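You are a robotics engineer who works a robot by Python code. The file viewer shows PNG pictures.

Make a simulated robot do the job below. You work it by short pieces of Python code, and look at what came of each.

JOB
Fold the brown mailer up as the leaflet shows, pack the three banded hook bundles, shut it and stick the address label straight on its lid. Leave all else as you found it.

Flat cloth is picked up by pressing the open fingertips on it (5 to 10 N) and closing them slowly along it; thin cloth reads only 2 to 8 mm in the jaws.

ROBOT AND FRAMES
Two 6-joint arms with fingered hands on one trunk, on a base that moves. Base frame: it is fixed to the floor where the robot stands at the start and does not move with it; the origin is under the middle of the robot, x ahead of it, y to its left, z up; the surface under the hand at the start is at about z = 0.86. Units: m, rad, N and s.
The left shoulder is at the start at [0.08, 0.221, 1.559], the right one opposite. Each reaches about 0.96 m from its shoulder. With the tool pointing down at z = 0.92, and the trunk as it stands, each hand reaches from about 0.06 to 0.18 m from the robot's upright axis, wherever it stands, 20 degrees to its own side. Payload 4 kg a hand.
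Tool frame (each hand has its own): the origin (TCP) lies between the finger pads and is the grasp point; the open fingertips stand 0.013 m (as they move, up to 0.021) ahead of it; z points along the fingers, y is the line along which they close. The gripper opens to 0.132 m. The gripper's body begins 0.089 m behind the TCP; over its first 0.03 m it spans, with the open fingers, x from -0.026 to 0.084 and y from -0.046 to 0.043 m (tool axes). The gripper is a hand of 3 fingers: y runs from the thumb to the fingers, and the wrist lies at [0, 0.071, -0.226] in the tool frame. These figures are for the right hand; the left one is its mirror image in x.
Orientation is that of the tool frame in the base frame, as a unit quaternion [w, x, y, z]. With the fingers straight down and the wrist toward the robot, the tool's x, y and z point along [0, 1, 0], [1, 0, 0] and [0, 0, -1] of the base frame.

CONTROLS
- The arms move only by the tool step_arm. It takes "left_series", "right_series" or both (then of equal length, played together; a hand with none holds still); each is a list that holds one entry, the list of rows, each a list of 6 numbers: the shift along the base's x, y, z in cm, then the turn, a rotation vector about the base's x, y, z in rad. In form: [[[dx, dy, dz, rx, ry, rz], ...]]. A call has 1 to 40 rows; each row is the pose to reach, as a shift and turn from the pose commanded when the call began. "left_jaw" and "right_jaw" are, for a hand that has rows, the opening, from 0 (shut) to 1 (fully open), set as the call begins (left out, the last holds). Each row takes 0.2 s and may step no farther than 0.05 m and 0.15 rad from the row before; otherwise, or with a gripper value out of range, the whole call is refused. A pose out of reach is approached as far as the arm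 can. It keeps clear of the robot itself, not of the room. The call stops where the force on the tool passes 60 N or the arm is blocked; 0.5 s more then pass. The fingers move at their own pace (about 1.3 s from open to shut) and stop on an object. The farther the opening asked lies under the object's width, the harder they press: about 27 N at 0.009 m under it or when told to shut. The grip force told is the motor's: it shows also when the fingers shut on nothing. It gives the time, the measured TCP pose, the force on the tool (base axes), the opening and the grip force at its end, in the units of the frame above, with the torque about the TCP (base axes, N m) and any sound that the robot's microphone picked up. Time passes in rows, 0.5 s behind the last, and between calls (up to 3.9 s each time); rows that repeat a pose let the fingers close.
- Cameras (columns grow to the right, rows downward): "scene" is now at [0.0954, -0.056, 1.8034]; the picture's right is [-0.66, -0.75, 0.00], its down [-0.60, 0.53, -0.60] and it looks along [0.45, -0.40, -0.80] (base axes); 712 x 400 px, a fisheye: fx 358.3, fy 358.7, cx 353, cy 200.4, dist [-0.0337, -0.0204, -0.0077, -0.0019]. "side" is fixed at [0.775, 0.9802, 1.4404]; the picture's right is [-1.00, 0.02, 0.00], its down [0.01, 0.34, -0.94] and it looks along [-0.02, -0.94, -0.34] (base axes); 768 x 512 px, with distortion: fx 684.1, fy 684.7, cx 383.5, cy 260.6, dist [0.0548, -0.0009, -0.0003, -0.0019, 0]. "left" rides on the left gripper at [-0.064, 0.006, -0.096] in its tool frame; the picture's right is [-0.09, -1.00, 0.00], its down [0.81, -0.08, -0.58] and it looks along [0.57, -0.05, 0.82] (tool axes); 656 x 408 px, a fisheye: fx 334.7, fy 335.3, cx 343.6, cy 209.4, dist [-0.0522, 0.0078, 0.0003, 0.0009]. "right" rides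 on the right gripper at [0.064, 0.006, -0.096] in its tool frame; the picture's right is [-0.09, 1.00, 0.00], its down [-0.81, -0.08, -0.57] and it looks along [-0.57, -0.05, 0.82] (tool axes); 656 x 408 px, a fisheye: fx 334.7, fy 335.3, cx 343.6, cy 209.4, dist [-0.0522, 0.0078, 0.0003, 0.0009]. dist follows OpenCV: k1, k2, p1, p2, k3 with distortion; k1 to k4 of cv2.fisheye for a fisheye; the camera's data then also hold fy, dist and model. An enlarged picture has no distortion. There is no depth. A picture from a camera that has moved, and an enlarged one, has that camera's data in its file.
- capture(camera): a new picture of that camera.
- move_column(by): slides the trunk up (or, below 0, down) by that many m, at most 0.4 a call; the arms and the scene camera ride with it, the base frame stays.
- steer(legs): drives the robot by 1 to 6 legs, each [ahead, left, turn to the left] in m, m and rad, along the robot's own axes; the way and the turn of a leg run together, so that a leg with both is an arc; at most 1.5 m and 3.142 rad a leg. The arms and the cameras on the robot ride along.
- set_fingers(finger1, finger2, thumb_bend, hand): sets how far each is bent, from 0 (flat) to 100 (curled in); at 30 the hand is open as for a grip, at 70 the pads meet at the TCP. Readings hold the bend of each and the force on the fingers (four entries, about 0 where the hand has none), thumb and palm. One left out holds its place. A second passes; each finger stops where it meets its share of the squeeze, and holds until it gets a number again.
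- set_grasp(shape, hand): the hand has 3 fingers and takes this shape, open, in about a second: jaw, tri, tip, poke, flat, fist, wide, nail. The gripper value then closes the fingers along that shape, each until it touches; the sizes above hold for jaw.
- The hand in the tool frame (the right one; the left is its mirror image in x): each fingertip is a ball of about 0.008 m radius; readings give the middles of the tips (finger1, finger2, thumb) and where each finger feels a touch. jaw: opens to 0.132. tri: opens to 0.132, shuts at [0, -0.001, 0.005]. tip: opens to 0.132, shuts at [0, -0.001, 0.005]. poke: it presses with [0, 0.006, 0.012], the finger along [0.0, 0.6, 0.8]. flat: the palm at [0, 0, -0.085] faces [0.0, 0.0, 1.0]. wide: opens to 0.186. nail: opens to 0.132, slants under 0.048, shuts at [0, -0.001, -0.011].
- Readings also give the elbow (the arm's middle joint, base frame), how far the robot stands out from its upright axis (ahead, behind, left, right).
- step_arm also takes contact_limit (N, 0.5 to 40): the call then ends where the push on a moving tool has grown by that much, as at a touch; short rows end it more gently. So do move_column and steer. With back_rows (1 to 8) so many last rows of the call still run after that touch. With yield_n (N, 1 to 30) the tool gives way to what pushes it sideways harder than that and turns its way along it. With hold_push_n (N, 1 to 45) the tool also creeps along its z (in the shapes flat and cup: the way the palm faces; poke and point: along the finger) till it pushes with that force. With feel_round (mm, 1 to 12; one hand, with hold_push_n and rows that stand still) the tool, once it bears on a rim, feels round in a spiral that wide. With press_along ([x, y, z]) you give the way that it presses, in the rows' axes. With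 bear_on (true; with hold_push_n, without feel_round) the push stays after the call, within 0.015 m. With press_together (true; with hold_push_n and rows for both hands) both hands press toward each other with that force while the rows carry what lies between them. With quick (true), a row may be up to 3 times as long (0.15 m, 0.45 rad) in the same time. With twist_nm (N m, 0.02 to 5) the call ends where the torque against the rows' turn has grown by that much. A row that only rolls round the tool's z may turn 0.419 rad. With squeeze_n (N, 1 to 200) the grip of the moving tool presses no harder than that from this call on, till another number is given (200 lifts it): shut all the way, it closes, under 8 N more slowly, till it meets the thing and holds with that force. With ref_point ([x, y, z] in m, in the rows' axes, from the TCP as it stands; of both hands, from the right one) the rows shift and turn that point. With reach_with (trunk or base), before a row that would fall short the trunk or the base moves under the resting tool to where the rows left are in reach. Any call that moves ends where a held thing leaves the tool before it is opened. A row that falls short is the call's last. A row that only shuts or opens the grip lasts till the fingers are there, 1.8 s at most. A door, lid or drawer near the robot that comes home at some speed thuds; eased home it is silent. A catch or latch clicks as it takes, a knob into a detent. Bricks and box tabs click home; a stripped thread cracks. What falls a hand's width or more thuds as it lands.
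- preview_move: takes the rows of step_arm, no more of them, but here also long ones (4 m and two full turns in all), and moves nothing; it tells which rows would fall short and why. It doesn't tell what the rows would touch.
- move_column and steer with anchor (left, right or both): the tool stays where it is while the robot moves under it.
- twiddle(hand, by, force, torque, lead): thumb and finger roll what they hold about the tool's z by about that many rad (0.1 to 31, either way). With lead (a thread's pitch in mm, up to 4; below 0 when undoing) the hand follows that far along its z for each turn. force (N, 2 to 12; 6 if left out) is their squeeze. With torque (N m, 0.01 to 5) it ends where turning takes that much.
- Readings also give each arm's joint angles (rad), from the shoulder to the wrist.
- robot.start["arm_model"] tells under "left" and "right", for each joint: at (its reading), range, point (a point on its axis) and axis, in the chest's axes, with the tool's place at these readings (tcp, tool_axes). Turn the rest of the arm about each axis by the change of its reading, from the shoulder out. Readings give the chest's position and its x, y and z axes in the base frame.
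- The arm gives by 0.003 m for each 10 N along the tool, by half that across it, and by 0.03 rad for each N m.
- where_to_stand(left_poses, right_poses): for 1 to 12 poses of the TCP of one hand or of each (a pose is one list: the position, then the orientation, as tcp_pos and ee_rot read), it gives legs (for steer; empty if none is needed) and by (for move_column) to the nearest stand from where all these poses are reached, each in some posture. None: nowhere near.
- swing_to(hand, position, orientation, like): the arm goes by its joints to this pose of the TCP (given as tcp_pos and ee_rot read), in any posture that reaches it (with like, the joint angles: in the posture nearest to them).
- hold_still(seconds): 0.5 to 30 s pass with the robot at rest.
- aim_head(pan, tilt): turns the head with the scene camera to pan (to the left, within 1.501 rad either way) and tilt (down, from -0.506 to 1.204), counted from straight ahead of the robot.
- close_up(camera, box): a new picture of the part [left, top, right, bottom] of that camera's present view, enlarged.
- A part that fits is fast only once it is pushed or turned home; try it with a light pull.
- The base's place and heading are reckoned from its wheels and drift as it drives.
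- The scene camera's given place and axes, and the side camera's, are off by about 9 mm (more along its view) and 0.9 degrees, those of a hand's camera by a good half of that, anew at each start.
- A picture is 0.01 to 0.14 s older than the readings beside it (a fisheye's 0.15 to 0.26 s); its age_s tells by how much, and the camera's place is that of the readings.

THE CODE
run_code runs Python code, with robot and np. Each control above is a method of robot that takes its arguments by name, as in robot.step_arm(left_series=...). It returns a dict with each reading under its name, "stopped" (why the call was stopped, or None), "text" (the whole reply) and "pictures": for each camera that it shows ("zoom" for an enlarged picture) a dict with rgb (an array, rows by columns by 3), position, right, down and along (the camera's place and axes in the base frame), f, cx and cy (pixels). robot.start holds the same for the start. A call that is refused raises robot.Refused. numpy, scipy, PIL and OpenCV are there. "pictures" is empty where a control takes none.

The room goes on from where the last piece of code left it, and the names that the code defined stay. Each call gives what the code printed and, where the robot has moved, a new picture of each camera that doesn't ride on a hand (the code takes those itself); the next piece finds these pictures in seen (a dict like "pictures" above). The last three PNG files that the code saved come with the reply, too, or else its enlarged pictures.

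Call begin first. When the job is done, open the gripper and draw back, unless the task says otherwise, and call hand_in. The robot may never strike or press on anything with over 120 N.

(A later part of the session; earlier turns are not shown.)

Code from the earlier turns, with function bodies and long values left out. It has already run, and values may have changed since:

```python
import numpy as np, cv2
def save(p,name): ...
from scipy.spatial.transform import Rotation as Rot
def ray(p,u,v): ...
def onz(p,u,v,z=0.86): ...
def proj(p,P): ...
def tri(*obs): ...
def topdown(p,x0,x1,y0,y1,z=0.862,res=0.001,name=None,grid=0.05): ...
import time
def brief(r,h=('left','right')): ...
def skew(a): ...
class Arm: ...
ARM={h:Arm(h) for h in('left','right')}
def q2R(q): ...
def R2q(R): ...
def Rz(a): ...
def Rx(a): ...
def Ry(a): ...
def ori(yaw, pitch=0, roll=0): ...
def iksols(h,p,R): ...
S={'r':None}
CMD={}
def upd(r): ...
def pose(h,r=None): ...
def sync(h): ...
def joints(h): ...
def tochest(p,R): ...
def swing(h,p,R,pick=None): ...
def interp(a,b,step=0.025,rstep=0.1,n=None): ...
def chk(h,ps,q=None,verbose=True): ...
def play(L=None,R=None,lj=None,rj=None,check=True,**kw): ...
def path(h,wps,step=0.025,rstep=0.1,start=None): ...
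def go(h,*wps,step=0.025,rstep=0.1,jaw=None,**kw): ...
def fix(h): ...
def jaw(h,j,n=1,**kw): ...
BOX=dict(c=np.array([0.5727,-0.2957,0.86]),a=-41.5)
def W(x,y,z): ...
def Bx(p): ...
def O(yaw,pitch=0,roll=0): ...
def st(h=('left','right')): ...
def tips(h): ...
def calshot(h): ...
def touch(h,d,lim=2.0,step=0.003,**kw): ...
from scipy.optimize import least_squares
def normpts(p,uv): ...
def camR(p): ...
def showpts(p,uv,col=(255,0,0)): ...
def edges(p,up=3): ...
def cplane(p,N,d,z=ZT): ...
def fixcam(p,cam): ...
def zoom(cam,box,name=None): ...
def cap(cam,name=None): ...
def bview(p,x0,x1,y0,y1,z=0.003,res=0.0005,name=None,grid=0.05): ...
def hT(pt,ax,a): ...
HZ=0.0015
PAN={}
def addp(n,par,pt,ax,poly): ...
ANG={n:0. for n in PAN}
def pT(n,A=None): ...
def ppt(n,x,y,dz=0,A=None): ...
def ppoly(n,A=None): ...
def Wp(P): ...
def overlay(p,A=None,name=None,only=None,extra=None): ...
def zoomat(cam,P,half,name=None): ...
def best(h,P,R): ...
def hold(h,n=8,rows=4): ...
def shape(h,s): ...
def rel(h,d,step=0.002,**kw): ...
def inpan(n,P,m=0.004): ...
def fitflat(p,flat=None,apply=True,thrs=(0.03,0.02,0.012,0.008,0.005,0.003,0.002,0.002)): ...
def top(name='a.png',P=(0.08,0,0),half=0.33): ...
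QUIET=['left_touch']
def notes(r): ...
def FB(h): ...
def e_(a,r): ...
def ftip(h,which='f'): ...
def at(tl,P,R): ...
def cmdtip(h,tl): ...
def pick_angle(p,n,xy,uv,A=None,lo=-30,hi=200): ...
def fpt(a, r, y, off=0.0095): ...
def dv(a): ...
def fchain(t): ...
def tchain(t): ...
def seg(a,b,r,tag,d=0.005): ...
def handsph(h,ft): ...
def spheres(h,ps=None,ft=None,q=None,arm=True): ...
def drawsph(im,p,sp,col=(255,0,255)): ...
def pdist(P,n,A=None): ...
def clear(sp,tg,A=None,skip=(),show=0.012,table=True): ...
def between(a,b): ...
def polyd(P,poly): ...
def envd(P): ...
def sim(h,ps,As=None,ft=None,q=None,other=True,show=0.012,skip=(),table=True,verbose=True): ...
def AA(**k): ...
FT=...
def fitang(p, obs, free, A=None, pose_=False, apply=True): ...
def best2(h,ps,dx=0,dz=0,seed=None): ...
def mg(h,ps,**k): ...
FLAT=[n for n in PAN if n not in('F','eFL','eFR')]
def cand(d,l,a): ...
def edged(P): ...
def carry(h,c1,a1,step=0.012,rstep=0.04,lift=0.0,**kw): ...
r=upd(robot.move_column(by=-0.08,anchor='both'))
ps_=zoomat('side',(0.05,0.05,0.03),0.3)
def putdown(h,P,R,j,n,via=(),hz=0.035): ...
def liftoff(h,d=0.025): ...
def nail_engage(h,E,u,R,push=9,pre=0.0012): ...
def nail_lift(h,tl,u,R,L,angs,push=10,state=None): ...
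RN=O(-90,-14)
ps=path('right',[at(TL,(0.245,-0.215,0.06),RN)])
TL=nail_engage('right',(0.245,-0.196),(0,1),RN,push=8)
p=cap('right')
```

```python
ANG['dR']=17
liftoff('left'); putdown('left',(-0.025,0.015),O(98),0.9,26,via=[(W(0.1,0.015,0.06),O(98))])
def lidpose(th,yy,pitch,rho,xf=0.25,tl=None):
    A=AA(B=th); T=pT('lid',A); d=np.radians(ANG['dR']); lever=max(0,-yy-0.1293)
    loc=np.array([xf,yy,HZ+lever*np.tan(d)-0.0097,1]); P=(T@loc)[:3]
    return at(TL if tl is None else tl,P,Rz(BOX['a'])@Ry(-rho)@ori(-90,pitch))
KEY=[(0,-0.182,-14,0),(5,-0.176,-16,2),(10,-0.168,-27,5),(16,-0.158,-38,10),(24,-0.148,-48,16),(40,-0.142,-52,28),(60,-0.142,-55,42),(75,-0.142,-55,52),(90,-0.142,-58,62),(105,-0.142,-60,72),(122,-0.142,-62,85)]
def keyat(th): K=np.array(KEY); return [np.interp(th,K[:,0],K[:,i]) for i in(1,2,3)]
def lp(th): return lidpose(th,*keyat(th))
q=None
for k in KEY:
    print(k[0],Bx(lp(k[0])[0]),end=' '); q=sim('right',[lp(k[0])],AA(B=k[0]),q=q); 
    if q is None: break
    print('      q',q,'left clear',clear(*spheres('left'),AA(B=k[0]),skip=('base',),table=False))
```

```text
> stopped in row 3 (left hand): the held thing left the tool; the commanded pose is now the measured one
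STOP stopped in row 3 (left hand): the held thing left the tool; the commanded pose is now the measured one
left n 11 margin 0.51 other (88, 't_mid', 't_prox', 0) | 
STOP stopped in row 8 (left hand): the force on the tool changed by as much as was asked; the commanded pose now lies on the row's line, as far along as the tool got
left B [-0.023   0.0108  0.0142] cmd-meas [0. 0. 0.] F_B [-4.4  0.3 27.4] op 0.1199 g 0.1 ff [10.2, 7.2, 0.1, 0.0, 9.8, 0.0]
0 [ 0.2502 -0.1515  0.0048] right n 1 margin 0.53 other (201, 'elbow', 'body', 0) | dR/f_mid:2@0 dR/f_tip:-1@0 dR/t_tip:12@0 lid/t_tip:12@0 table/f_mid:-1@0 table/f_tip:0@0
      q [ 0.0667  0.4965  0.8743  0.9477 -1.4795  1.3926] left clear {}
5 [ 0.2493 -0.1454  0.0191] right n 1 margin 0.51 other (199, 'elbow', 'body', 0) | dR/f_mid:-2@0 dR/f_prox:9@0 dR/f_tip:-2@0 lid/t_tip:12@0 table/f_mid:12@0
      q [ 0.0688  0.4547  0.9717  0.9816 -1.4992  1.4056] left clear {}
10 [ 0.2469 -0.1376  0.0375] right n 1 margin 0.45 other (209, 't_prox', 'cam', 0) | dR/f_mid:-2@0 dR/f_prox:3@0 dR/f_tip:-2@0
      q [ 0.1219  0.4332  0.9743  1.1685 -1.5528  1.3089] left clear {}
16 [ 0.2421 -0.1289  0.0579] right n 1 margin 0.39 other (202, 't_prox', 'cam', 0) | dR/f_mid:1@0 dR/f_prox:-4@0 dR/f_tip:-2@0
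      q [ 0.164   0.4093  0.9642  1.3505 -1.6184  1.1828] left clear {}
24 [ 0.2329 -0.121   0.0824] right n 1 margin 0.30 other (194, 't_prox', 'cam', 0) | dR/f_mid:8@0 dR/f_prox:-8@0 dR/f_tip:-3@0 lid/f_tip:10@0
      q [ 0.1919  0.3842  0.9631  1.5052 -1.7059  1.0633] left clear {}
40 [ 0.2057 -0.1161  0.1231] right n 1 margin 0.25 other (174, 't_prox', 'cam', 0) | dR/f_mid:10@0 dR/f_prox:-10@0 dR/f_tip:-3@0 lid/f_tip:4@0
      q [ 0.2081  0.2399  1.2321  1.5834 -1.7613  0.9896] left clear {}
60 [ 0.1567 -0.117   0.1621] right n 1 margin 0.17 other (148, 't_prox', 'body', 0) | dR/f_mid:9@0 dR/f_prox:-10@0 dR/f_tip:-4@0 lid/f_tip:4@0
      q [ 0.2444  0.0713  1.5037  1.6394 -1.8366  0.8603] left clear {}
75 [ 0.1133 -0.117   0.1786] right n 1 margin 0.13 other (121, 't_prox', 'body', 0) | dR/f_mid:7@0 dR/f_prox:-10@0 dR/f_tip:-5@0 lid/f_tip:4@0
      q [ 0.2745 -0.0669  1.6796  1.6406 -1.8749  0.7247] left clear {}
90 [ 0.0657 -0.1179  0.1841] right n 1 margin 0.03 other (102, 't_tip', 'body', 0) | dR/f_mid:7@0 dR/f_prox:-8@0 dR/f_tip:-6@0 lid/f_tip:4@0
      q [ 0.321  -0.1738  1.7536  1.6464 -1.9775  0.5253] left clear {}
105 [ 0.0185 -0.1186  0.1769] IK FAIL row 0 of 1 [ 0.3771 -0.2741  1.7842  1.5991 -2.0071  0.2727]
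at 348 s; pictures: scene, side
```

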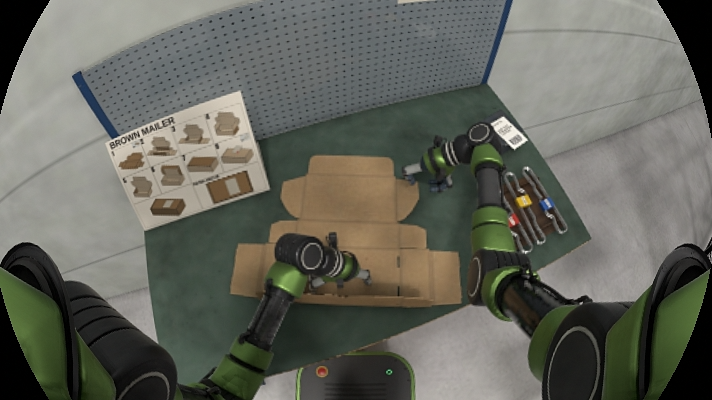

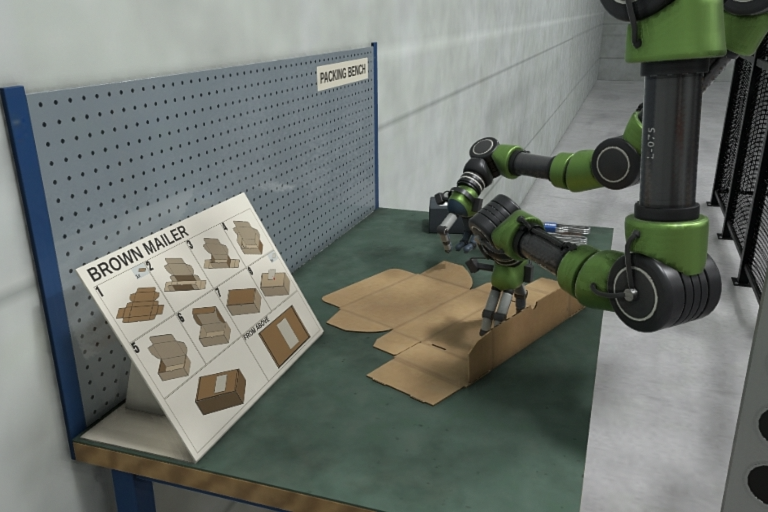

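```python
KEY=[(0,-0.183,-14,0),(5,-0.178,-16,2),(10,-0.172,-27,5),(16,-0.163,-38,10),(24,-0.155,-48,16),(40,-0.152,-52,28),(60,-0.152,-55,42),(75,-0.152,-55,52),(90,-0.152,-54,60)]
ps=path('right',[at(TL,(0.247,-0.225,0.04),RN),at(TL,(0.247,-0.215,0.016),RN)],step=0.012); sim('right',ps); play(R=ps); fix('right')
touch('right',[0,0,-0.015]); rel('right',[0,0,0.0008]); print(tips('right'))
rel('right',[0,0.03,0],step=0.004,contact_limit=4); print(tips('right'),FB('right'))
cap('right','b.png')
for seq in ([2,5,8,10],[13,16,20,24]):
    ps=path('right',[lp(t) for t in seq],step=0.012,rstep=0.07); play(R=ps); print(seq[-1],FB('right'),tips('right')[0],S['r']['right_finger forces'])
cap('right','a.png'); st('left')
```

```text
right n 5 margin 0.38 other (218, 'elbow', 'body', 4) | dR/t_tip:10@4 table/f_mid:7@4 table/f_tip:8@4
STOP stopped in row 5 (right hand): the force on the tool changed by as much as was asked; the commanded pose now lies on the row's line, as far along as the tool got
[[ 0.2576 -0.2149  0.0091]
 [ 0.234  -0.2148  0.0088]
 [ 0.2459 -0.1597  0.0231]]
[[ 0.259  -0.1855  0.0085]
 [ 0.2354 -0.1848  0.009 ]
 [ 0.2474 -0.1298  0.0233]] [ 0.9728 -0.4622 -0.2   ]
10 [-0.0085 -2.0518 -0.2   ] [ 0.2594 -0.1728  0.0363] [0.8, 0.9, 0.1, 0.0, 0.0, 0.0]
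24 [ 0.3312 -2.4187 -1.5   ] [ 0.2513 -0.1551  0.073 ] [1.2, 1.6, 0.0, 0.1, 0.1, 0.1]
left B [-0.0228  0.0111  0.0144] cmd-meas [-0.0002 -0.0003 -0.0002] F_B [-3.5  2.3 27.3] op 0.1198 g 0.0 ff [5.1, 10.4, 0.1, 0.0, 11.1, 0.0]
at 359 s; pictures: scene, side, b.png, a.png
```

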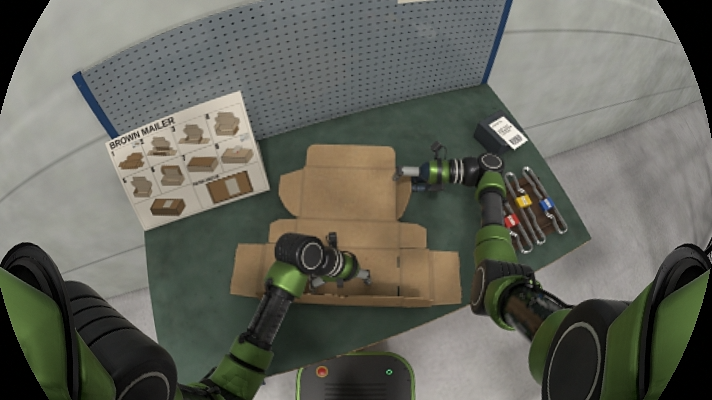

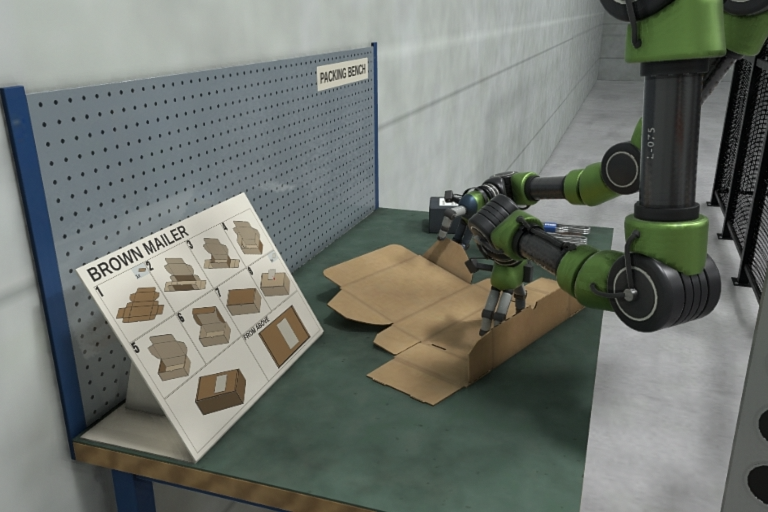

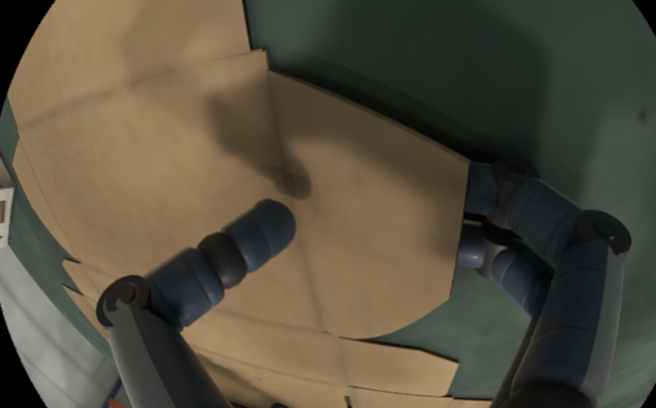

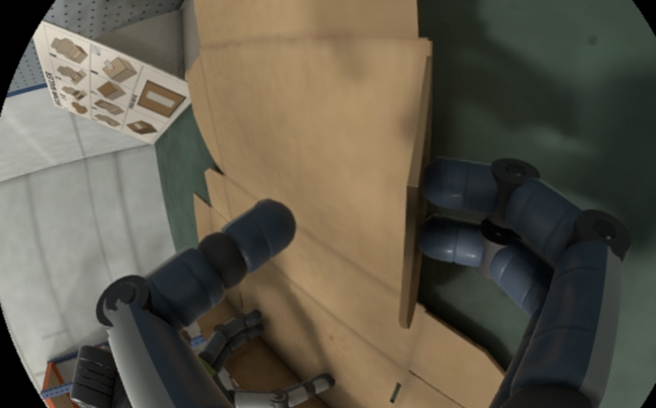

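```python
ph=cap('right'); ps_=zoomat('side',(0.22,-0.02,0.04),0.22)
A=AA(B=12,lid=5,dR=58); overlay(ps_,A,name='a.png',only=['B','lid','dR','tuck','dL']); save(ps_,'b.png'); overlay(ph,A,name='c.png',only=['B','lid','dR']);
```

```text
at 359 s; pictures: a.png, b.png, c.png
```

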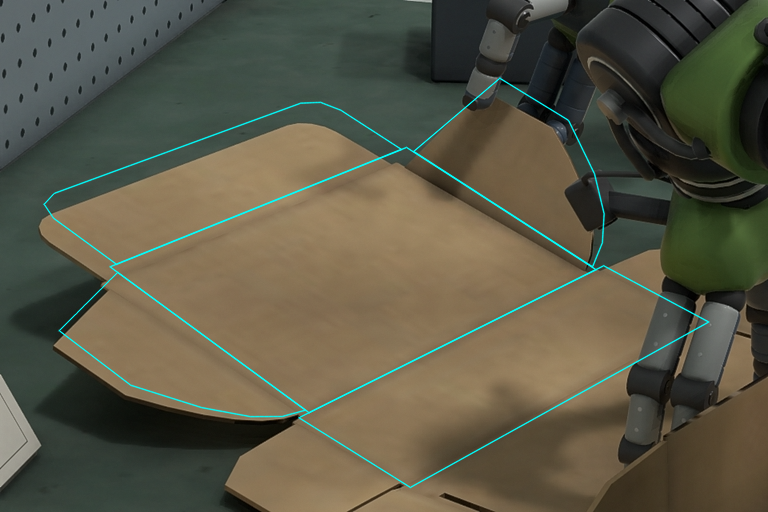

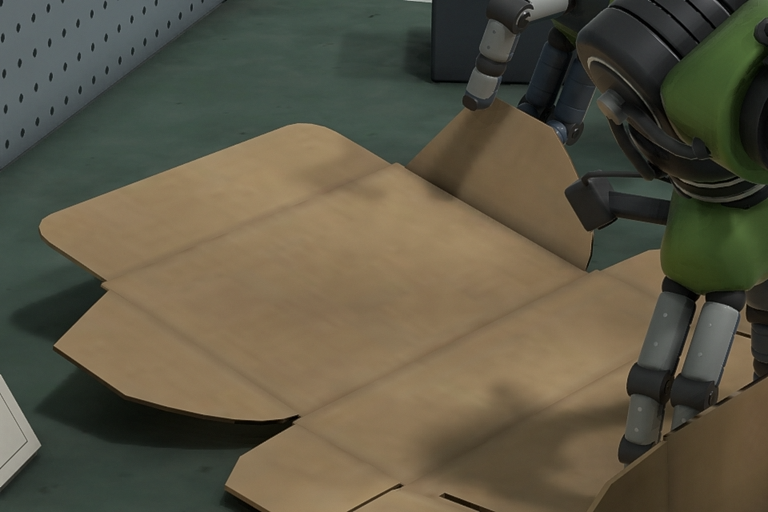

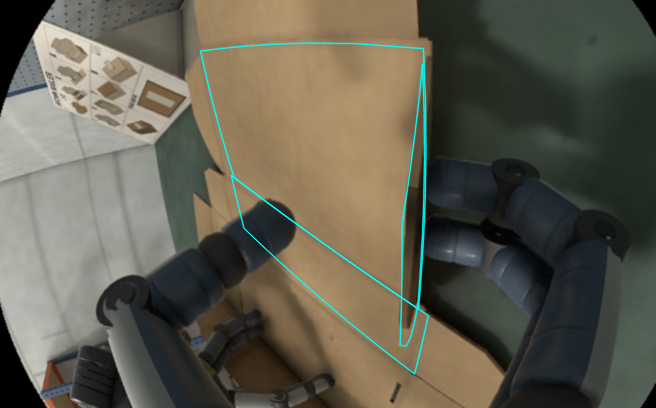

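```python
ANG.update(B=10,lid=2,dR=60)
GP=np.array([0,0,-0.011])
FT['nailshut']=np.array([[0.012,0.0095,-0.011],[-0.012,0.0095,-0.011],[0,-0.0095,-0.012]])
def flappose(A,lam=0,xf=0.246,lev=0.042,n='dR',gp=None,mis=0):
    T=pT(n,A); P=(T@np.array([xf,-0.1293-lev,HZ,1]))[:3]
    z=np.array([0,1.,0]); y_=np.array([0,0,-1.]); Rl=np.stack([np.cross(y_,z),y_,z],1)
    return at(GP if gp is None else gp,P,Rz(BOX['a'])@T[:3,:3]@Rz(lam)@Rl@Rx(mis))
print(Bx(flappose(ANG)[0]),Bx(CMD['right'][0]),np.degrees(Rot.from_matrix(flappose(AA(dR=45))[1]@CMD['right'][1].T).as_rotvec()))
for d in(60,45):
  for lamk in(0,0.25,-0.25):
    ths=np.linspace(10,85,9); As=[AA(B=t,lid=8,dR=d) for t in ths]
    print(d,lamk,end=' '); q=sim('right',[flappose(A,lamk*(t-10)) for A,t in zip(As,ths)],As,FT['nailshut']); print(q)
```

```text
[ 0.2372 -0.1448  0.0604] [ 0.232  -0.128   0.0843] [ 0.5799  4.9125 -0.7259]
60 0 right n 9 margin 0.43 other (79, 't_prox', 'body', 8) | dR/f_tip:0@0 dR/t_tip:0@0
[ 0.3615 -0.4698  1.8253  1.5928 -1.5517 -0.2627]
60 0.25 right n 9 margin 0.41 other (82, 't_prox', 'body', 8) | dR/f_tip:0@0 dR/t_tip:0@0
[ 0.3232 -0.5006  2.0504  1.3392 -1.5205  0.1564]
60 -0.25 right n 9 margin 0.36 other (76, 't_prox', 'body', 8) | dR/f_tip:0@0 dR/t_tip:0@0
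[ 0.3134 -0.3692  1.5448  1.8277 -1.6427 -0.6541]
45 0 right n 9 margin 0.12 other (100, 't_prox', 'body', 8) | dR/f_tip:0@0 dR/t_tip:0@0
[ 0.4471 -0.3021  1.7198  1.5245 -1.8915 -0.2096]
45 0.25 right n 9 margin 0.13 other (102, 't_prox', 'body', 8) | dR/f_tip:0@0 dR/t_tip:0@0
[ 0.4114 -0.3292  1.9451  1.3278 -1.875   0.1333]
45 -0.25 right n 9 margin 0.06 other (97, 't_prox', 'body', 8) | dR/f_tip:0@0 dR/t_tip:0@0
[ 0.4018 -0.217   1.4373  1.7111 -1.9499 -0.5494]
at 359 s; pictures: none, as the robot has not moved
```

```python
tgt=flappose(AA(B=10,lid=2,dR=57),lev=0.044); cur=CMD['right']
ft0=cur[0]+cur[1]@TL; ft1=tgt[0]+tgt[1]@np.array([0,0.0095,-0.011]); print(Bx(ft0),Bx(ft1))
rv=Rot.from_matrix(tgt[1]@cur[1].T).as_rotvec()
for t,j in((0.34,0.21),(0.67,0.11),(1.0,0.0)):
    Rr=Rot.from_rotvec(rv*t).as_matrix()@cur[1]; tl=np.array([0,max(0.0095,0.008+0.066*j),-0.011])
    go('right',(ft0+(ft1-ft0)*t-Rr@tl,Rr),jaw=j,step=0.004,squeeze_n=20); print(FB('right'),S['r']['right_finger forces'],S['r']['right_fingertips'])
jaw('right',0,n=3); st('right'); print(S['r']['right_fingertips'])
ph=cap('right','a.png'); ps_=zoomat('side',(0.22,-0.02,0.04),0.22); overlay(ps_,AA(dR=57),name='b.png',only=['B','lid','dR']);
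```

```text
[ 0.2357 -0.155   0.0704] [ 0.2362 -0.1612  0.0652]
[ 0.5568 -2.0736 -2.2   ] [1.2, 1.4, 0.0, 0.1, 0.1, 0.1] [[0.0121, 0.0178, -0.0143], [-0.0116, 0.0174, -0.0141], [-0.0002, -0.0127, -0.0188]]
[ 0.2905 -1.6388 -0.8   ] [1.7, 1.7, 0.0, 0.0, 1.4, 0.0] [[0.0123, 0.0123, -0.0132], [-0.0122, 0.0122, -0.0135], [0.0005, -0.0067, -0.0186]]
[ 0.8885 -0.8127  0.6   ] [6.2, 7.0, 0.0, 0.0, 11.9, 0.0] [[0.0122, 0.0093, -0.0117], [-0.0124, 0.0098, -0.0115], [0.0, -0.0053, -0.0154]]
right B [ 0.239  -0.1481  0.0604] cmd-meas [-0.002   0.0008  0.0008] F_B [ 1.5 -1.2 -0.7] op 0.0041 g 20.3 ff [6.4, 6.9, 0.1, 0.1, 11.8, 0.1]
[[0.0122, 0.0093, -0.0117], [-0.0124, 0.0098, -0.0115], [0.0, -0.0053, -0.0154]]
at 363 s; pictures: scene, side, a.png, b.png
```

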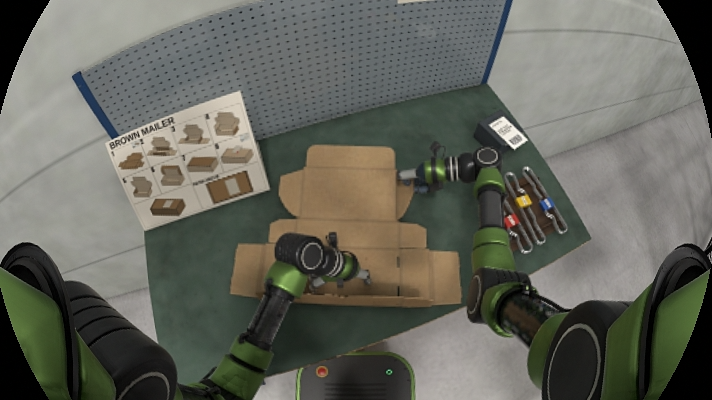

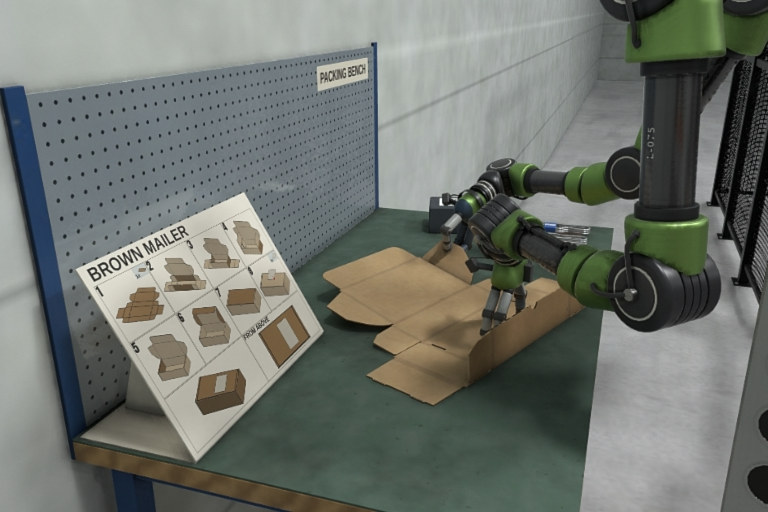

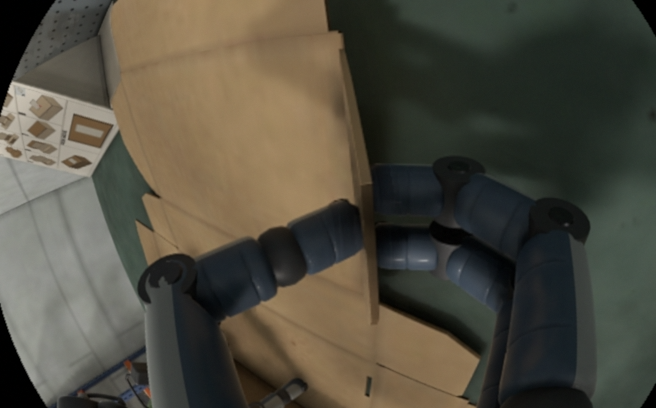

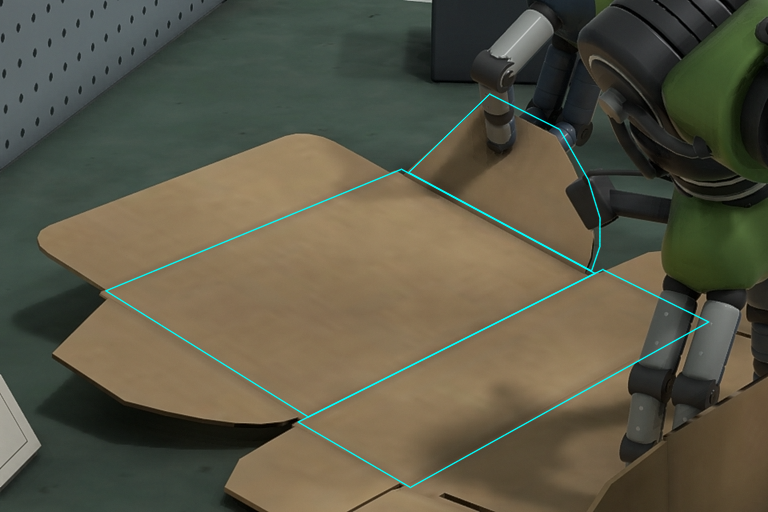

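```python
prev=10
for th in (22,36,52,68,84):
    ps=[flappose(AA(B=t,lid=3,dR=56),lev=0.044) for t in np.linspace(prev,th,6)[1:]]; prev=th
    r=play(R=ps); print(th,FB('right').round(1),r['right_ft_torque'],r['right_opening'],r['right_finger forces'],'L',FB('left').round(1))
    if r['stopped'] or np.linalg.norm(FB('right'))>12: break
ph=cap('right','a.png'); ps_=zoomat('side',(0.1,0.0,0.12),0.28); overlay(ps_,AA(B=prev,lid=3,dR=56),name='b.png');
```

```text
22 [-1.   0.7 -2.5] [-0.01, -0.03, 0.04] 0.0039 [5.7, 6.6, 0.0, 0.0, 11.2, 0.0] L [-2.4 -0.4 25.7]
36 [-1.2  1.6 -5.1] [0.01, -0.07, -0.04] 0.0011 [7.6, 7.5, 0.0, 0.1, 13.9, 0.0] L [-2.3  0.1 27.8]
52 [-0.9 -0.  -6.7] [-0.01, -0.06, -0.05] 0.0011 [8.7, 8.4, 0.0, 0.1, 14.9, 0.0] L [-2.3 -0.8 27.7]
68 [ 1.  -0.3 -5.7] [-0.01, -0.05, -0.02] 0.0011 [8.6, 9.2, 0.1, 0.0, 15.2, 0.0] L [-1.1  0.  27.3]
  > right hand out of reach, approached as far as the arm can: row 5 (row 5: the arm would meet the robot's body; short by 0.007 m and 0.035 rad)
STOP None
84 [ 1.4 -0.3 -4.5] [0.05, -0.03, -0.05] 0.0011 [8.6, 8.9, 0.0, 0.0, 15.2, 0.0] L [-1.6 -0.4 26. ]
at 371 s; pictures: scene, side, a.png, b.png
```

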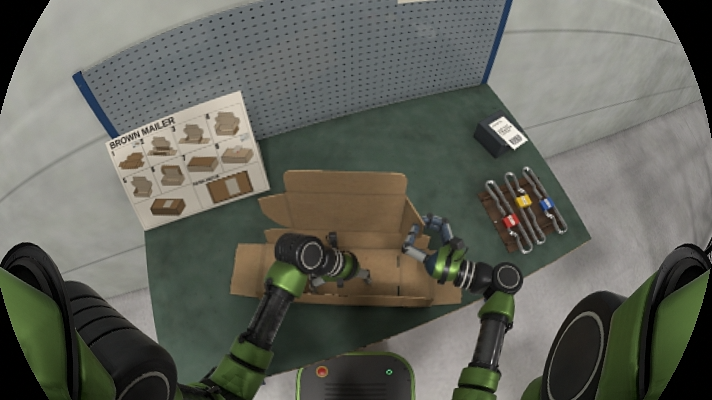

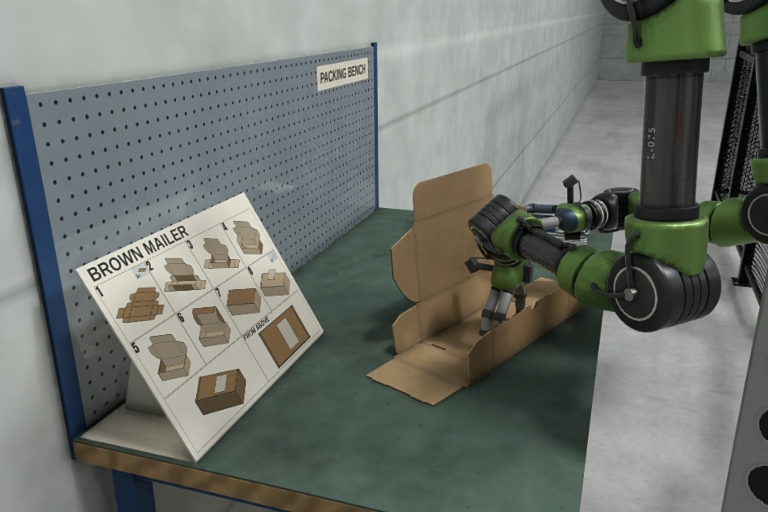

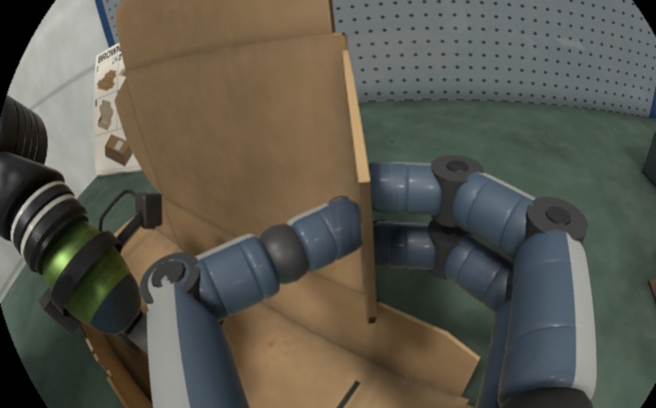

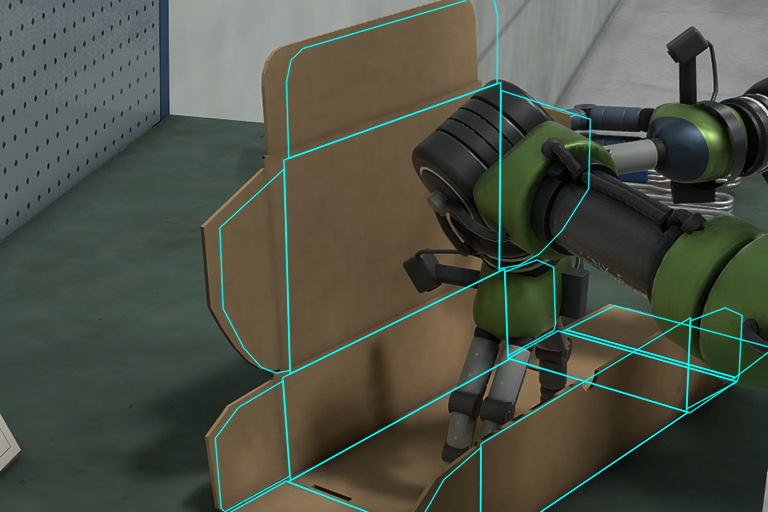

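```python
ps=path('right',[flappose(AA(B=t,lid=1,dR=d),lev=0.044) for t,d in((75,54),(66,50),(58,45),(52,40))],step=0.012,rstep=0.06); play(R=ps); print(FB('right'))
jaw('right',0.5,n=4)
p0,R0=CMD['right']; go('right',(p0-R0[:,2]*0.06,R0),step=0.015)
ps=path('right',[(W(0.1,-0.27,0.2),O(-130,-15))]); sim('right',ps,AA(B=50,dR=30)); play(R=ps)
liftoff('left'); ps=path('left',[(W(-0.02,0.02,0.13),O(105)),(W(-0.02,0.2,0.17),O(125))]); sim('left',ps,AA(B=50,dR=30)); play(L=ps)
r=upd(robot.move_column(by=0.08,anchor='both')); notes(r); sync('left'); sync('right')
r=upd(robot.steer(legs=[[-0.09,0,0]],anchor='both')); notes(r); print(r['stopped'],r['robot x, y, heading'],r['chest position']); sync('left'); sync('right')
FLAT=['base','oL','oR','iL','iR','sL','sR']
p=top(); fitflat(p,FLAT,thrs=(0.008,0.005,0.003,0.002,0.002)); A=AA(B=48,lid=0,dR=30); overlay(p,A,name='a.png')
ps_=zoomat('side',(0.1,0.0,0.1),0.3); overlay(ps_,A,name='b.png');
```

```text
[ 3.1629 -2.3866  4.6   ]
right n 15 margin 0.05 other (184, 't_tip', 'body', 0) | 
  > stopped in row 3 (left hand): the held thing left the tool; the commanded pose is now the measured one
STOP stopped in row 3 (left hand): the held thing left the tool; the commanded pose is now the measured one
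left n 12 margin 0.19 other (227, 't_prox', 't_tip', 3) | 
None [0.1626, 0.0712, -0.707] [0.1674, 0.0671, 1.5601]
fit: shift [0.0025 0.0011] turn 0.29 inliers 0.76 rms 0.0004
at 392 s; pictures: scene, side, a.png, b.png
```

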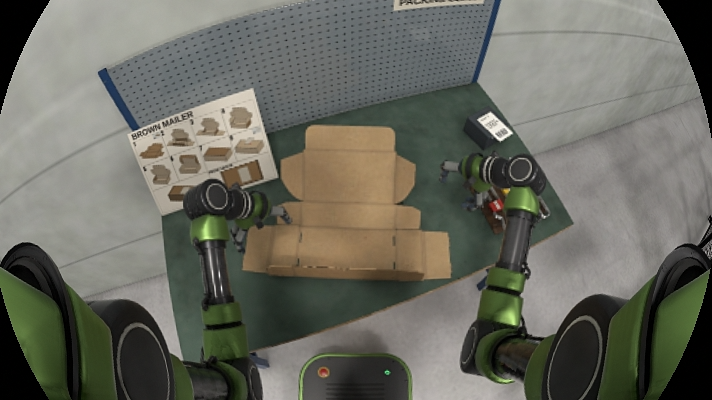

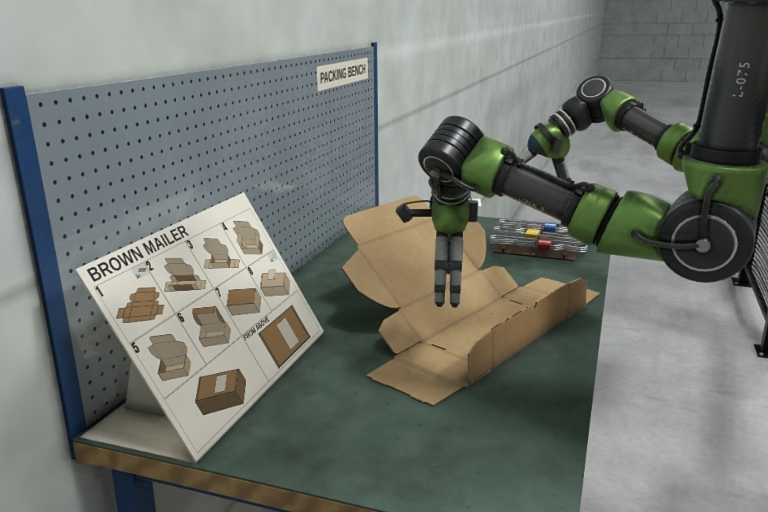

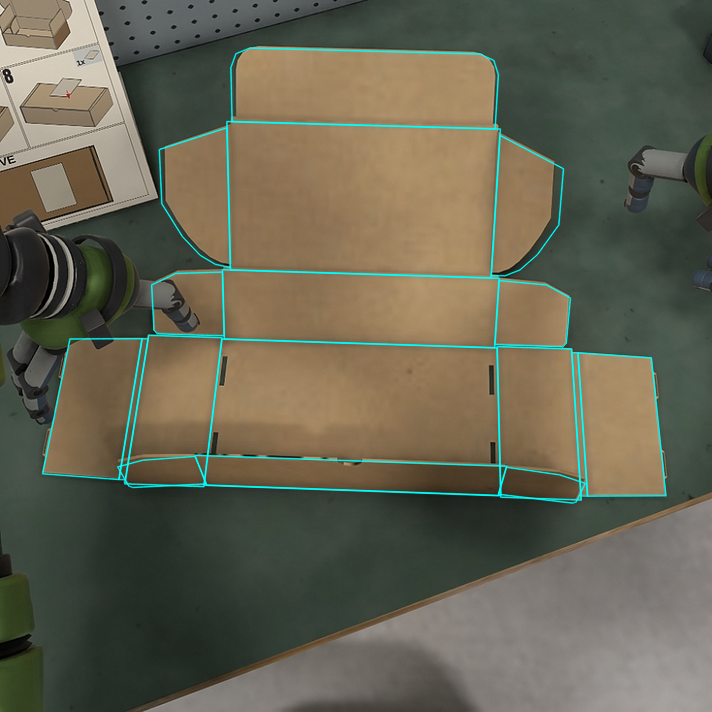

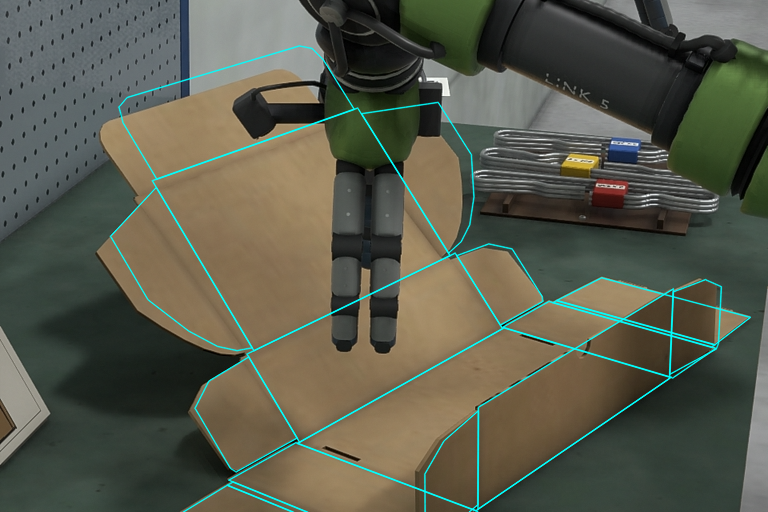

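```python
ANG.update(B=44,lid=-2,dR=36)
def FTh(h,k): return FT[k]*([-1,1,1] if h=='left' else 1)
FT['jaw50']=np.array([[0.012,0.041,0.0055],[-0.012,0.041,0.0055],[0,-0.042,0.0045]])
FT['jaw90']=np.array([[0.012,0.0675,0.0055],[-0.012,0.0675,0.0055],[0,-0.0685,0.0045]])
for x0,roll in((-0.01,30),(-0.015,28),(0.0,32)):
    hp=at(np.array([0,0,0.005]),(x0,0.02,0.012),O(-90,0,roll)); ql=best2('left',hp)
    print(x0,roll,end=' '); sim('left',[hp,hp],[AA(B=90),AA(B=124,lid=8)],FTh('left','jaw90'),ql,other=None,show=0.03,table=False,skip=('base',))
hp=at(np.array([0,0,0.005]),(-0.012,0.02,0.012),O(-90,0,30)); ql=best2('left',hp); lsp=spheres('left',hp,FTh('left','jaw90'),ql)
def thumbpose(th,rho,r=0.125,yy=-0.112,pit=10,roll=-72,tl=FT['jaw70'][2],lid=0):
    P=ppt('lid',0.0765+r,yy,-0.0097,AA(B=th,lid=lid))
    return at(tl,P,Rz(BOX['a'])@Ry(-rho)@ori(180)@Ry(roll)@Rx(-pit))
ths=np.linspace(40,124,8)
for r_,pit,roll,k in((0.125,10,-72,0.4),(0.125,0,-72,0.4),(0.14,5,-75,0.5),(0.14,5,-65,0.3)):
    ps=[thumbpose(t,k*(t-95),r=r_,pit=pit,roll=roll) for t in ths]; q0=best2('right',ps[0],seed=[-0.3,0.3,1,0,-1,-1.5]); print(r_,pit,roll,k,q0)
    if q0 is not None: print(sim('right',ps,[AA(B=t,lid=0) for t in ths],FT['jaw70'],q0,other=lsp))
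```

```text
-0.01 30 left n 2 margin 0.46 other (999,) | F/body:9@0 F/cam:24@0 F/f_mid:22@0 F/f_prox:-1@0 F/t_prox:10@0 lid/body:-4@1 lid/box:-11@1 lid/f_prox:26@1 lid/fore:25@1 lid/wj:22@1 lid/wrist:-7@1 tuck/body:-7@1 tuck/box:18@1 tuck/fore:-27@1 tuck/wj:-47@1 tuck/wrist:-22@1
-0.015 28 left n 2 margin 0.44 other (999,) | F/body:11@0 F/cam:27@0 F/f_mid:18@0 F/f_prox:-3@0 F/t_mid:27@0 F/t_prox:8@0 lid/body:-6@1 lid/box:-11@1 lid/f_prox:27@1 lid/fore:25@1 lid/wj:22@1 lid/wrist:-8@1 tuck/body:-9@1 tuck/box:17@1 tuck/fore:-31@1 tuck/wj:-45@1 tuck/wrist:-26@1
0.0 32 left n 2 margin 0.48 other (999,) | F/body:8@0 F/cam:15@0 F/f_prox:5@0 F/t_prox:16@0 lid/body:-6@1 lid/box:-11@1 lid/f_prox:22@1 lid/fore:20@1 lid/wj:17@1 lid/wrist:-10@1 tuck/body:-8@1 tuck/box:23@1 tuck/fore:-26@1 tuck/wj:-47@1 tuck/wrist:-21@1
0.125 10 -72 0.4 None
0.125 0 -72 0.4 None
0.14 5 -75 0.5 None
0.14 5 -65 0.3 None
at 392 s; pictures: none, as the robot has not moved
```

```python
import copy, contextlib
@contextlib.contextmanager
def stand(dz=0,dx=0,dy=0):
    r0=S['r']; r=dict(r0); hd=r0['robot x, y, heading'][2]
    r['chest position']=list(np.array(r0['chest position'])+[dx*np.cos(hd)-dy*np.sin(hd),dx*np.sin(hd)+dy*np.cos(hd),dz]); S['r']=r
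    try: yield
    finally: S['r']=r0
for dz in(-0.1,-0.16):
  with stand(dz):
    print('dz',dz)
    for yaw,roll,yy in((165,-25,0.195),(160,-20,0.2)):
        hp=at(np.array([0,0,0.005]),(-0.012,yy,0.012),O(yaw,0,-roll)); ql=best2('left',hp); print('L',ql)
        if ql is not None: sim('left',[hp,hp],[AA(B=90),AA(B=124,lid=8)],FTh('left','jaw50'),ql,other=None,show=0.03,table=False,skip=('base','oL','iL','sL'))
    hp=at(np.array([0,0,0.005]),(0.0,0.235,0.012),O(100,0,0)); ql=best2('left',hp); print('L',ql)
    sim('left',[hp,hp],[AA(B=90),AA(B=124,lid=8)],FTh('left','jaw50'),ql,other=None,show=0.03,table=False,skip=('base','oL','iL','sL'))
    lsp=spheres('left',hp,FTh('left','jaw50'),ql)
    for r_,pit,roll,k in((0.14,10,-72,0.4),(0.14,0,-65,0.4),(0.14,-5,-65,0.3)):
        ps=[thumbpose(t,k*(t-95),r=r_,pit=pit,roll=roll) for t in ths]; q0=best2('right',ps[0]); print(r_,pit,roll,k,q0)
        if q0 is not None: print(sim('right',ps,[AA(B=t,lid=0) for t in ths],FT['jaw70'],q0,other=lsp))
```

```text
dz -0.1
L [ 0.323  -0.0519  1.7251  0.7191 -1.3027  2.6233]
left n 2 margin 0.38 other (999,) | dL/body:19@1 dL/box:3@1 eBL/t_mid:-9@1 eBL/t_prox:-9@1 eBL/t_tip:11@1 eFL/f_mid:9@0 eFL/f_prox:11@0 eFL/f_tip:10@0
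L [ 0.2959 -0.0509  1.7464  0.6754 -1.3231  2.5496]
left n 2 margin 0.45 other (999,) | dL/body:15@1 dL/box:-1@1 dL/f_prox:30@1 dL/t_prox:29@1 eBL/t_mid:-9@1 eBL/t_prox:-9@1 eBL/t_tip:12@1 eFL/f_mid:10@0 eFL/f_prox:13@0 eFL/f_tip:11@0
L [ 0.2794  0.0544  1.6697  0.7075 -1.7755  1.5661]
left n 2 margin 0.23 other (999,) | dL/body:-1@1 dL/box:21@1 dL/t_mid:18@1 dL/t_prox:6@1 eBL/t_mid:18@1 eBL/t_prox:16@1
0.14 10 -72 0.4 [ 0.1992  0.4561  0.9478  1.1485 -1.2772 -2.985 ]
IK FAIL row 3 of 8 [ 0.2352  0.1511  1.4907  1.1998 -1.3086 -3.002 ]
None
0.14 0 -65 0.4 [ 0.1547  0.3176  1.2614  0.9422 -1.1802 -2.8202]
IK FAIL row 5 of 8 [ 0.2239 -0.1619  1.8713  1.1426 -1.0907 -3.002 ]
None
0.14 -5 -65 0.3 [ 0.1405  0.2192  1.3772  0.9519 -1.0393 -2.8689]
IK FAIL row 4 of 8 [ 0.1822 -0.1245  1.8487  1.0632 -1.0069 -3.002 ]
None
dz -0.16
L [ 0.3229 -0.0394  1.8869  0.6958 -1.4354  2.7389]
left n 2 margin 0.26 other (999,) | dL/body:19@1 dL/box:3@1 eBL/t_mid:-9@1 eBL/t_prox:-9@1 eBL/t_tip:11@1 eFL/f_mid:9@0 eFL/f_prox:11@0 eFL/f_tip:10@0
L [ 0.2958 -0.0349  1.9048  0.6558 -1.4603  2.6591]
left n 2 margin 0.34 other (999,) | dL/body:15@1 dL/box:-1@1 dL/f_prox:30@1 dL/t_prox:29@1 eBL/t_mid:-9@1 eBL/t_prox:-9@1 eBL/t_tip:12@1 eFL/f_mid:10@0 eFL/f_prox:13@0 eFL/f_tip:11@0
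L [ 0.2793  0.0748  1.8215  0.739  -1.9048  1.6844]
left n 2 margin 0.10 other (999,) | dL/body:-1@1 dL/box:21@1 dL/t_mid:18@1 dL/t_prox:6@1 eBL/t_mid:18@1 eBL/t_prox:16@1
0.14 10 -72 0.4 [ 0.1992  0.4192  1.1831  1.1025 -1.363  -2.8003]
IK FAIL row 6 of 8 [ 0.3001 -0.1192  1.91    1.295  -1.3305 -3.002 ]
None
0.14 0 -65 0.4 [ 0.1548  0.3151  1.4396  0.8932 -1.2872 -2.6725]
IK FAIL row 6 of 8 [ 0.2478 -0.2475  2.072   1.1531 -1.1225 -3.002 ]
None
0.14 -5 -65 0.3 [ 0.1406  0.2196  1.5511  0.8801 -1.1459 -2.7133]
IK FAIL row 6 of 8 [ 0.2218 -0.2998  2.1063  1.1247 -1.0184 -3.002 ]
None
at 392 s; pictures: none, as the robot has not moved
```

```python
def fkw(h,q):
    p,R,P,A=ARM[h].fk(q,True); C=Rot.from_matrix(np.array(S['r']['chest axes']).T).as_matrix(); o=np.array(S['r']['chest position'])
    return C@p+o,C@R,P@C.T+o,A@C.T
_t5=np.linspace(0,1,7)[:,None]
def fastsph(h,q,sp0):
    p,R,P,A=fkw(h,q)
    c_=np.vstack([sp0[:,:3]@R.T+p,P[4]-0.015*A[4],P[4]+0.015*A[4],P[4]+(P[3]-P[4])*_t5,P[3]+(P[2]-P[3])*_t5[::2]])
    return p,R,c_,np.r_[sp0[:,3],0.046,0.046,[0.042]*7,[0.058]*4],P
def sdpan(Pb,n,T):
    L=(Pb-T[:3,3])@T[:3,:3]; poly=PAN[n][3][:,:2]
    return np.sqrt(polyd(L,poly)**2+(L[:,2]-HZ)**2)-0.0015
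def solve(h,tl,P,q0,ft,A=None,Rpref=None,wR=0.02,wq=0.01,touch_=('f_tip','t_tip'),marg=0.25,cl=0.012,osp=None,skip=(),extra=None,fing=0.006):
    sp0,tg=handsph(h,ft); sp0,tg=sp0[::2],tg[::2]; A=A or ANG; Ts={n:pT(n,A) for n in PAN if n not in skip and n[0]!='s'}
    tg2=np.r_[tg,['arm']*13]; use=~np.isin(tg2,touch_); Pw=W(*P); Rb=Rz(BOX['a']); rng=ARM[h].rng
    want=np.where(np.char.startswith(tg2,'f_')|np.char.startswith(tg2,'t_'),fing,cl); want[-13:]=cl+0.015
    ch=np.array(S['r']['chest position'])
    def f(q):
        p,R,c_,rad,J=fastsph(h,q,sp0); Pb=(c_-BOX['c'])@Rb
        d=np.min([sdpan(Pb,n,T) for n,T in Ts.items()]+[Pb[:,2]],0)-rad
        de=np.min(list(envd(c_).values()),0)-rad
        out=[(p+R@tl-Pw)*20,np.maximum(want-d,0)[use]*3,np.maximum(0.03-de,0)*3,np.maximum(marg-np.minimum(q-rng[:,0],rng[:,1]-q),0)*0.3,(q-q0)*wq,[max(0,0.21-np.linalg.norm((J[2]-ch)[:2]))*1.0]]
        if Rpref is not None: out.append(np.asarray(wR)*Rot.from_matrix(Rpref.T@R).as_rotvec())
        if osp is not None:
            dd=(np.linalg.norm(c_[:,None]-osp[0][None,::4,:3],axis=2)-osp[0][None,::4,3]).min(1)-rad; out.append(np.maximum(0.03-dd,0)*2)
        if extra: out.append(extra(Rb.T@R,Bx(p)))
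        return np.concatenate(out)
    s=least_squares(f,np.clip(q0,rng[:,0]+1e-3,rng[:,1]-1e-3),bounds=(rng[:,0],rng[:,1]),max_nfev=25,xtol=1e-4,ftol=1e-4)
    p,R,_,_=fkw(h,s.x); return (Pw-R@tl,R),s.x,s.cost
def desc(R): Rb=Rz(BOX['a']).T@R; return 'z %s y %s'%(Rb[:,2].round(2),Rb[:,1].round(2))
t=time.time()
for dz in(-0.1,):
  with stand(dz):
    hp=at(np.array([0,0,0.005]),(-0.01,0.25,0.012),O(100,0,0)); ql=best2('left',hp); lsp=spheres('left',hp,FTh('left','jaw50'),ql)
    for name,tl,ft,tc,q in(('thumb',FT['jaw70'][2],FT['jaw70'],('t_tip',),np.array([0.15,0.3,1.26,0.94,-1.18,-2.7])),('shut',np.array([0,0,0.004]),FT['shut'],('t_tip','f_tip'),np.array([0.15,0.3,1.26,0.94,-1.18,2.0]))):
        ps=[];As=[]
        for th in ths:
            A=AA(B=th,lid=3); po,q,cst=solve('right',tl,ppt('lid',0.0765+0.14,-0.115,-0.0097,A),q,ft,A,touch_=tc,osp=lsp); ps.append(po);As.append(A)
            if th==ths[0]: qs=q
            print(name,th,desc(po[1]),q,'%.5f'%cst)
        sim('right',ps,As,ft,qs,other=lsp)
print(time.time()-t)
```

```text
thumb 40.0 z [0.   0.99 0.14] y [-0.72 -0.09  0.69] [ 0.227   0.3539  0.9701  1.292  -1.1917 -2.5621] 0.00008
thumb 52.0 z [-0.21  0.97  0.15] y [-0.68 -0.25  0.69] [ 0.2418  0.4679  0.8474  1.2659 -1.4098 -2.6378] 0.00001
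thumb 64.0 z [-0.3   0.93  0.2 ] y [-0.66 -0.35  0.67] [ 0.2511  0.4618  0.8663  1.2948 -1.5193 -2.6531] 0.00000
thumb 76.0 z [-0.32  0.9   0.3 ] y [-0.65 -0.44  0.62] [ 0.2651  0.4139  0.8903  1.3861 -1.5859 -2.6668] 0.00000
thumb 88.0 z [-0.38  0.86  0.34] y [-0.59 -0.51  0.62] [ 0.2692  0.3872  0.9161  1.397  -1.6757 -2.6443] 0.00000
thumb 100.0 z [-0.46  0.84  0.3 ] y [-0.55 -0.53  0.64] [ 0.2669  0.3498  1.0077  1.3382 -1.7576 -2.6238] 0.00000
thumb 112.0 z [-0.51  0.83  0.2 ] y [-0.65 -0.53  0.55] [ 0.2799  0.2537  1.1581  1.3379 -1.7577 -2.752 ] 0.00000
thumb 124.0 z [-0.53  0.85  0.06] y [-0.68 -0.47  0.56] [ 0.284   0.1558  1.3542  1.2339 -1.7577 -2.7522] 0.00000
right n 8 margin 0.25 other (298, 't_tip', 't_prox', 7) | dR/f_mid:7@3 dR/f_prox:10@3 dR/f_tip:8@5 dR/t_mid:3@0 dR/t_tip:4@0 lid/t_mid:2@0 lid/t_tip:0@0
shut 40.0 z [ 0.47  0.42 -0.78] y [-0.48 -0.61 -0.63] [ 0.022   0.1229  1.5226  1.2444 -0.8502  1.7631] 0.00541
shut 52.0 z [ 0.62  0.71 -0.35] y [-0.34 -0.16 -0.93] [ 0.1065  0.0493  1.3242  2.1401 -0.9728  1.2105] 0.00379
shut 64.0 z [ 0.43  0.9  -0.07] y [-0.59  0.22 -0.78] [ 0.1524  0.1044  1.138   2.3551 -1.0986  1.6168] 0.00337
shut 76.0 z [ 0.43  0.9  -0.05] y [-0.45  0.16 -0.88] [ 0.1705  0.058   1.1946  2.3537 -1.2301  1.504 ] 0.00344
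shut 88.0 z [ 0.43  0.9  -0.04] y [-0.3   0.1  -0.95] [ 0.1904  0.0068  1.2512  2.3357 -1.3515  1.3898] 0.00359
shut 100.0 z [ 0.44  0.9  -0.06] y [-0.16  0.02 -0.99] [ 0.2127 -0.0513  1.3119  2.2964 -1.4559  1.2699] 0.00393
shut 112.0 z [ 0.33  0.94 -0.09] y [-0.08 -0.06 -0.99] [ 0.2562 -0.0364  1.2955  2.1965 -1.6259  1.2937] 0.00522
shut 124.0 z [ 0.31  0.94 -0.15] y [ 0.02 -0.16 -0.99] [ 0.2864 -0.0711  1.3372  2.1022 -1.7212  1.2263] 0.00477
right n 8 margin 0.29 other (294, 'f_tip', 't_prox', 7) | dR/body:7@4 dR/box:11@7 dR/f_mid:-7@0 dR/f_prox:-10@0 dR/f_tip:0@0 dR/t_mid:-4@2 dR/t_prox:3@1 dR/t_tip:-3@2 lid/f_mid:-9@1 lid/f_prox:8@1 lid/f_tip:-8@0 lid/t_mid:-7@1 lid/t_prox:9@5 lid/t_tip:-8@0
5.406543254852295
at 392 s; pictures: none, as the robot has not moved
```

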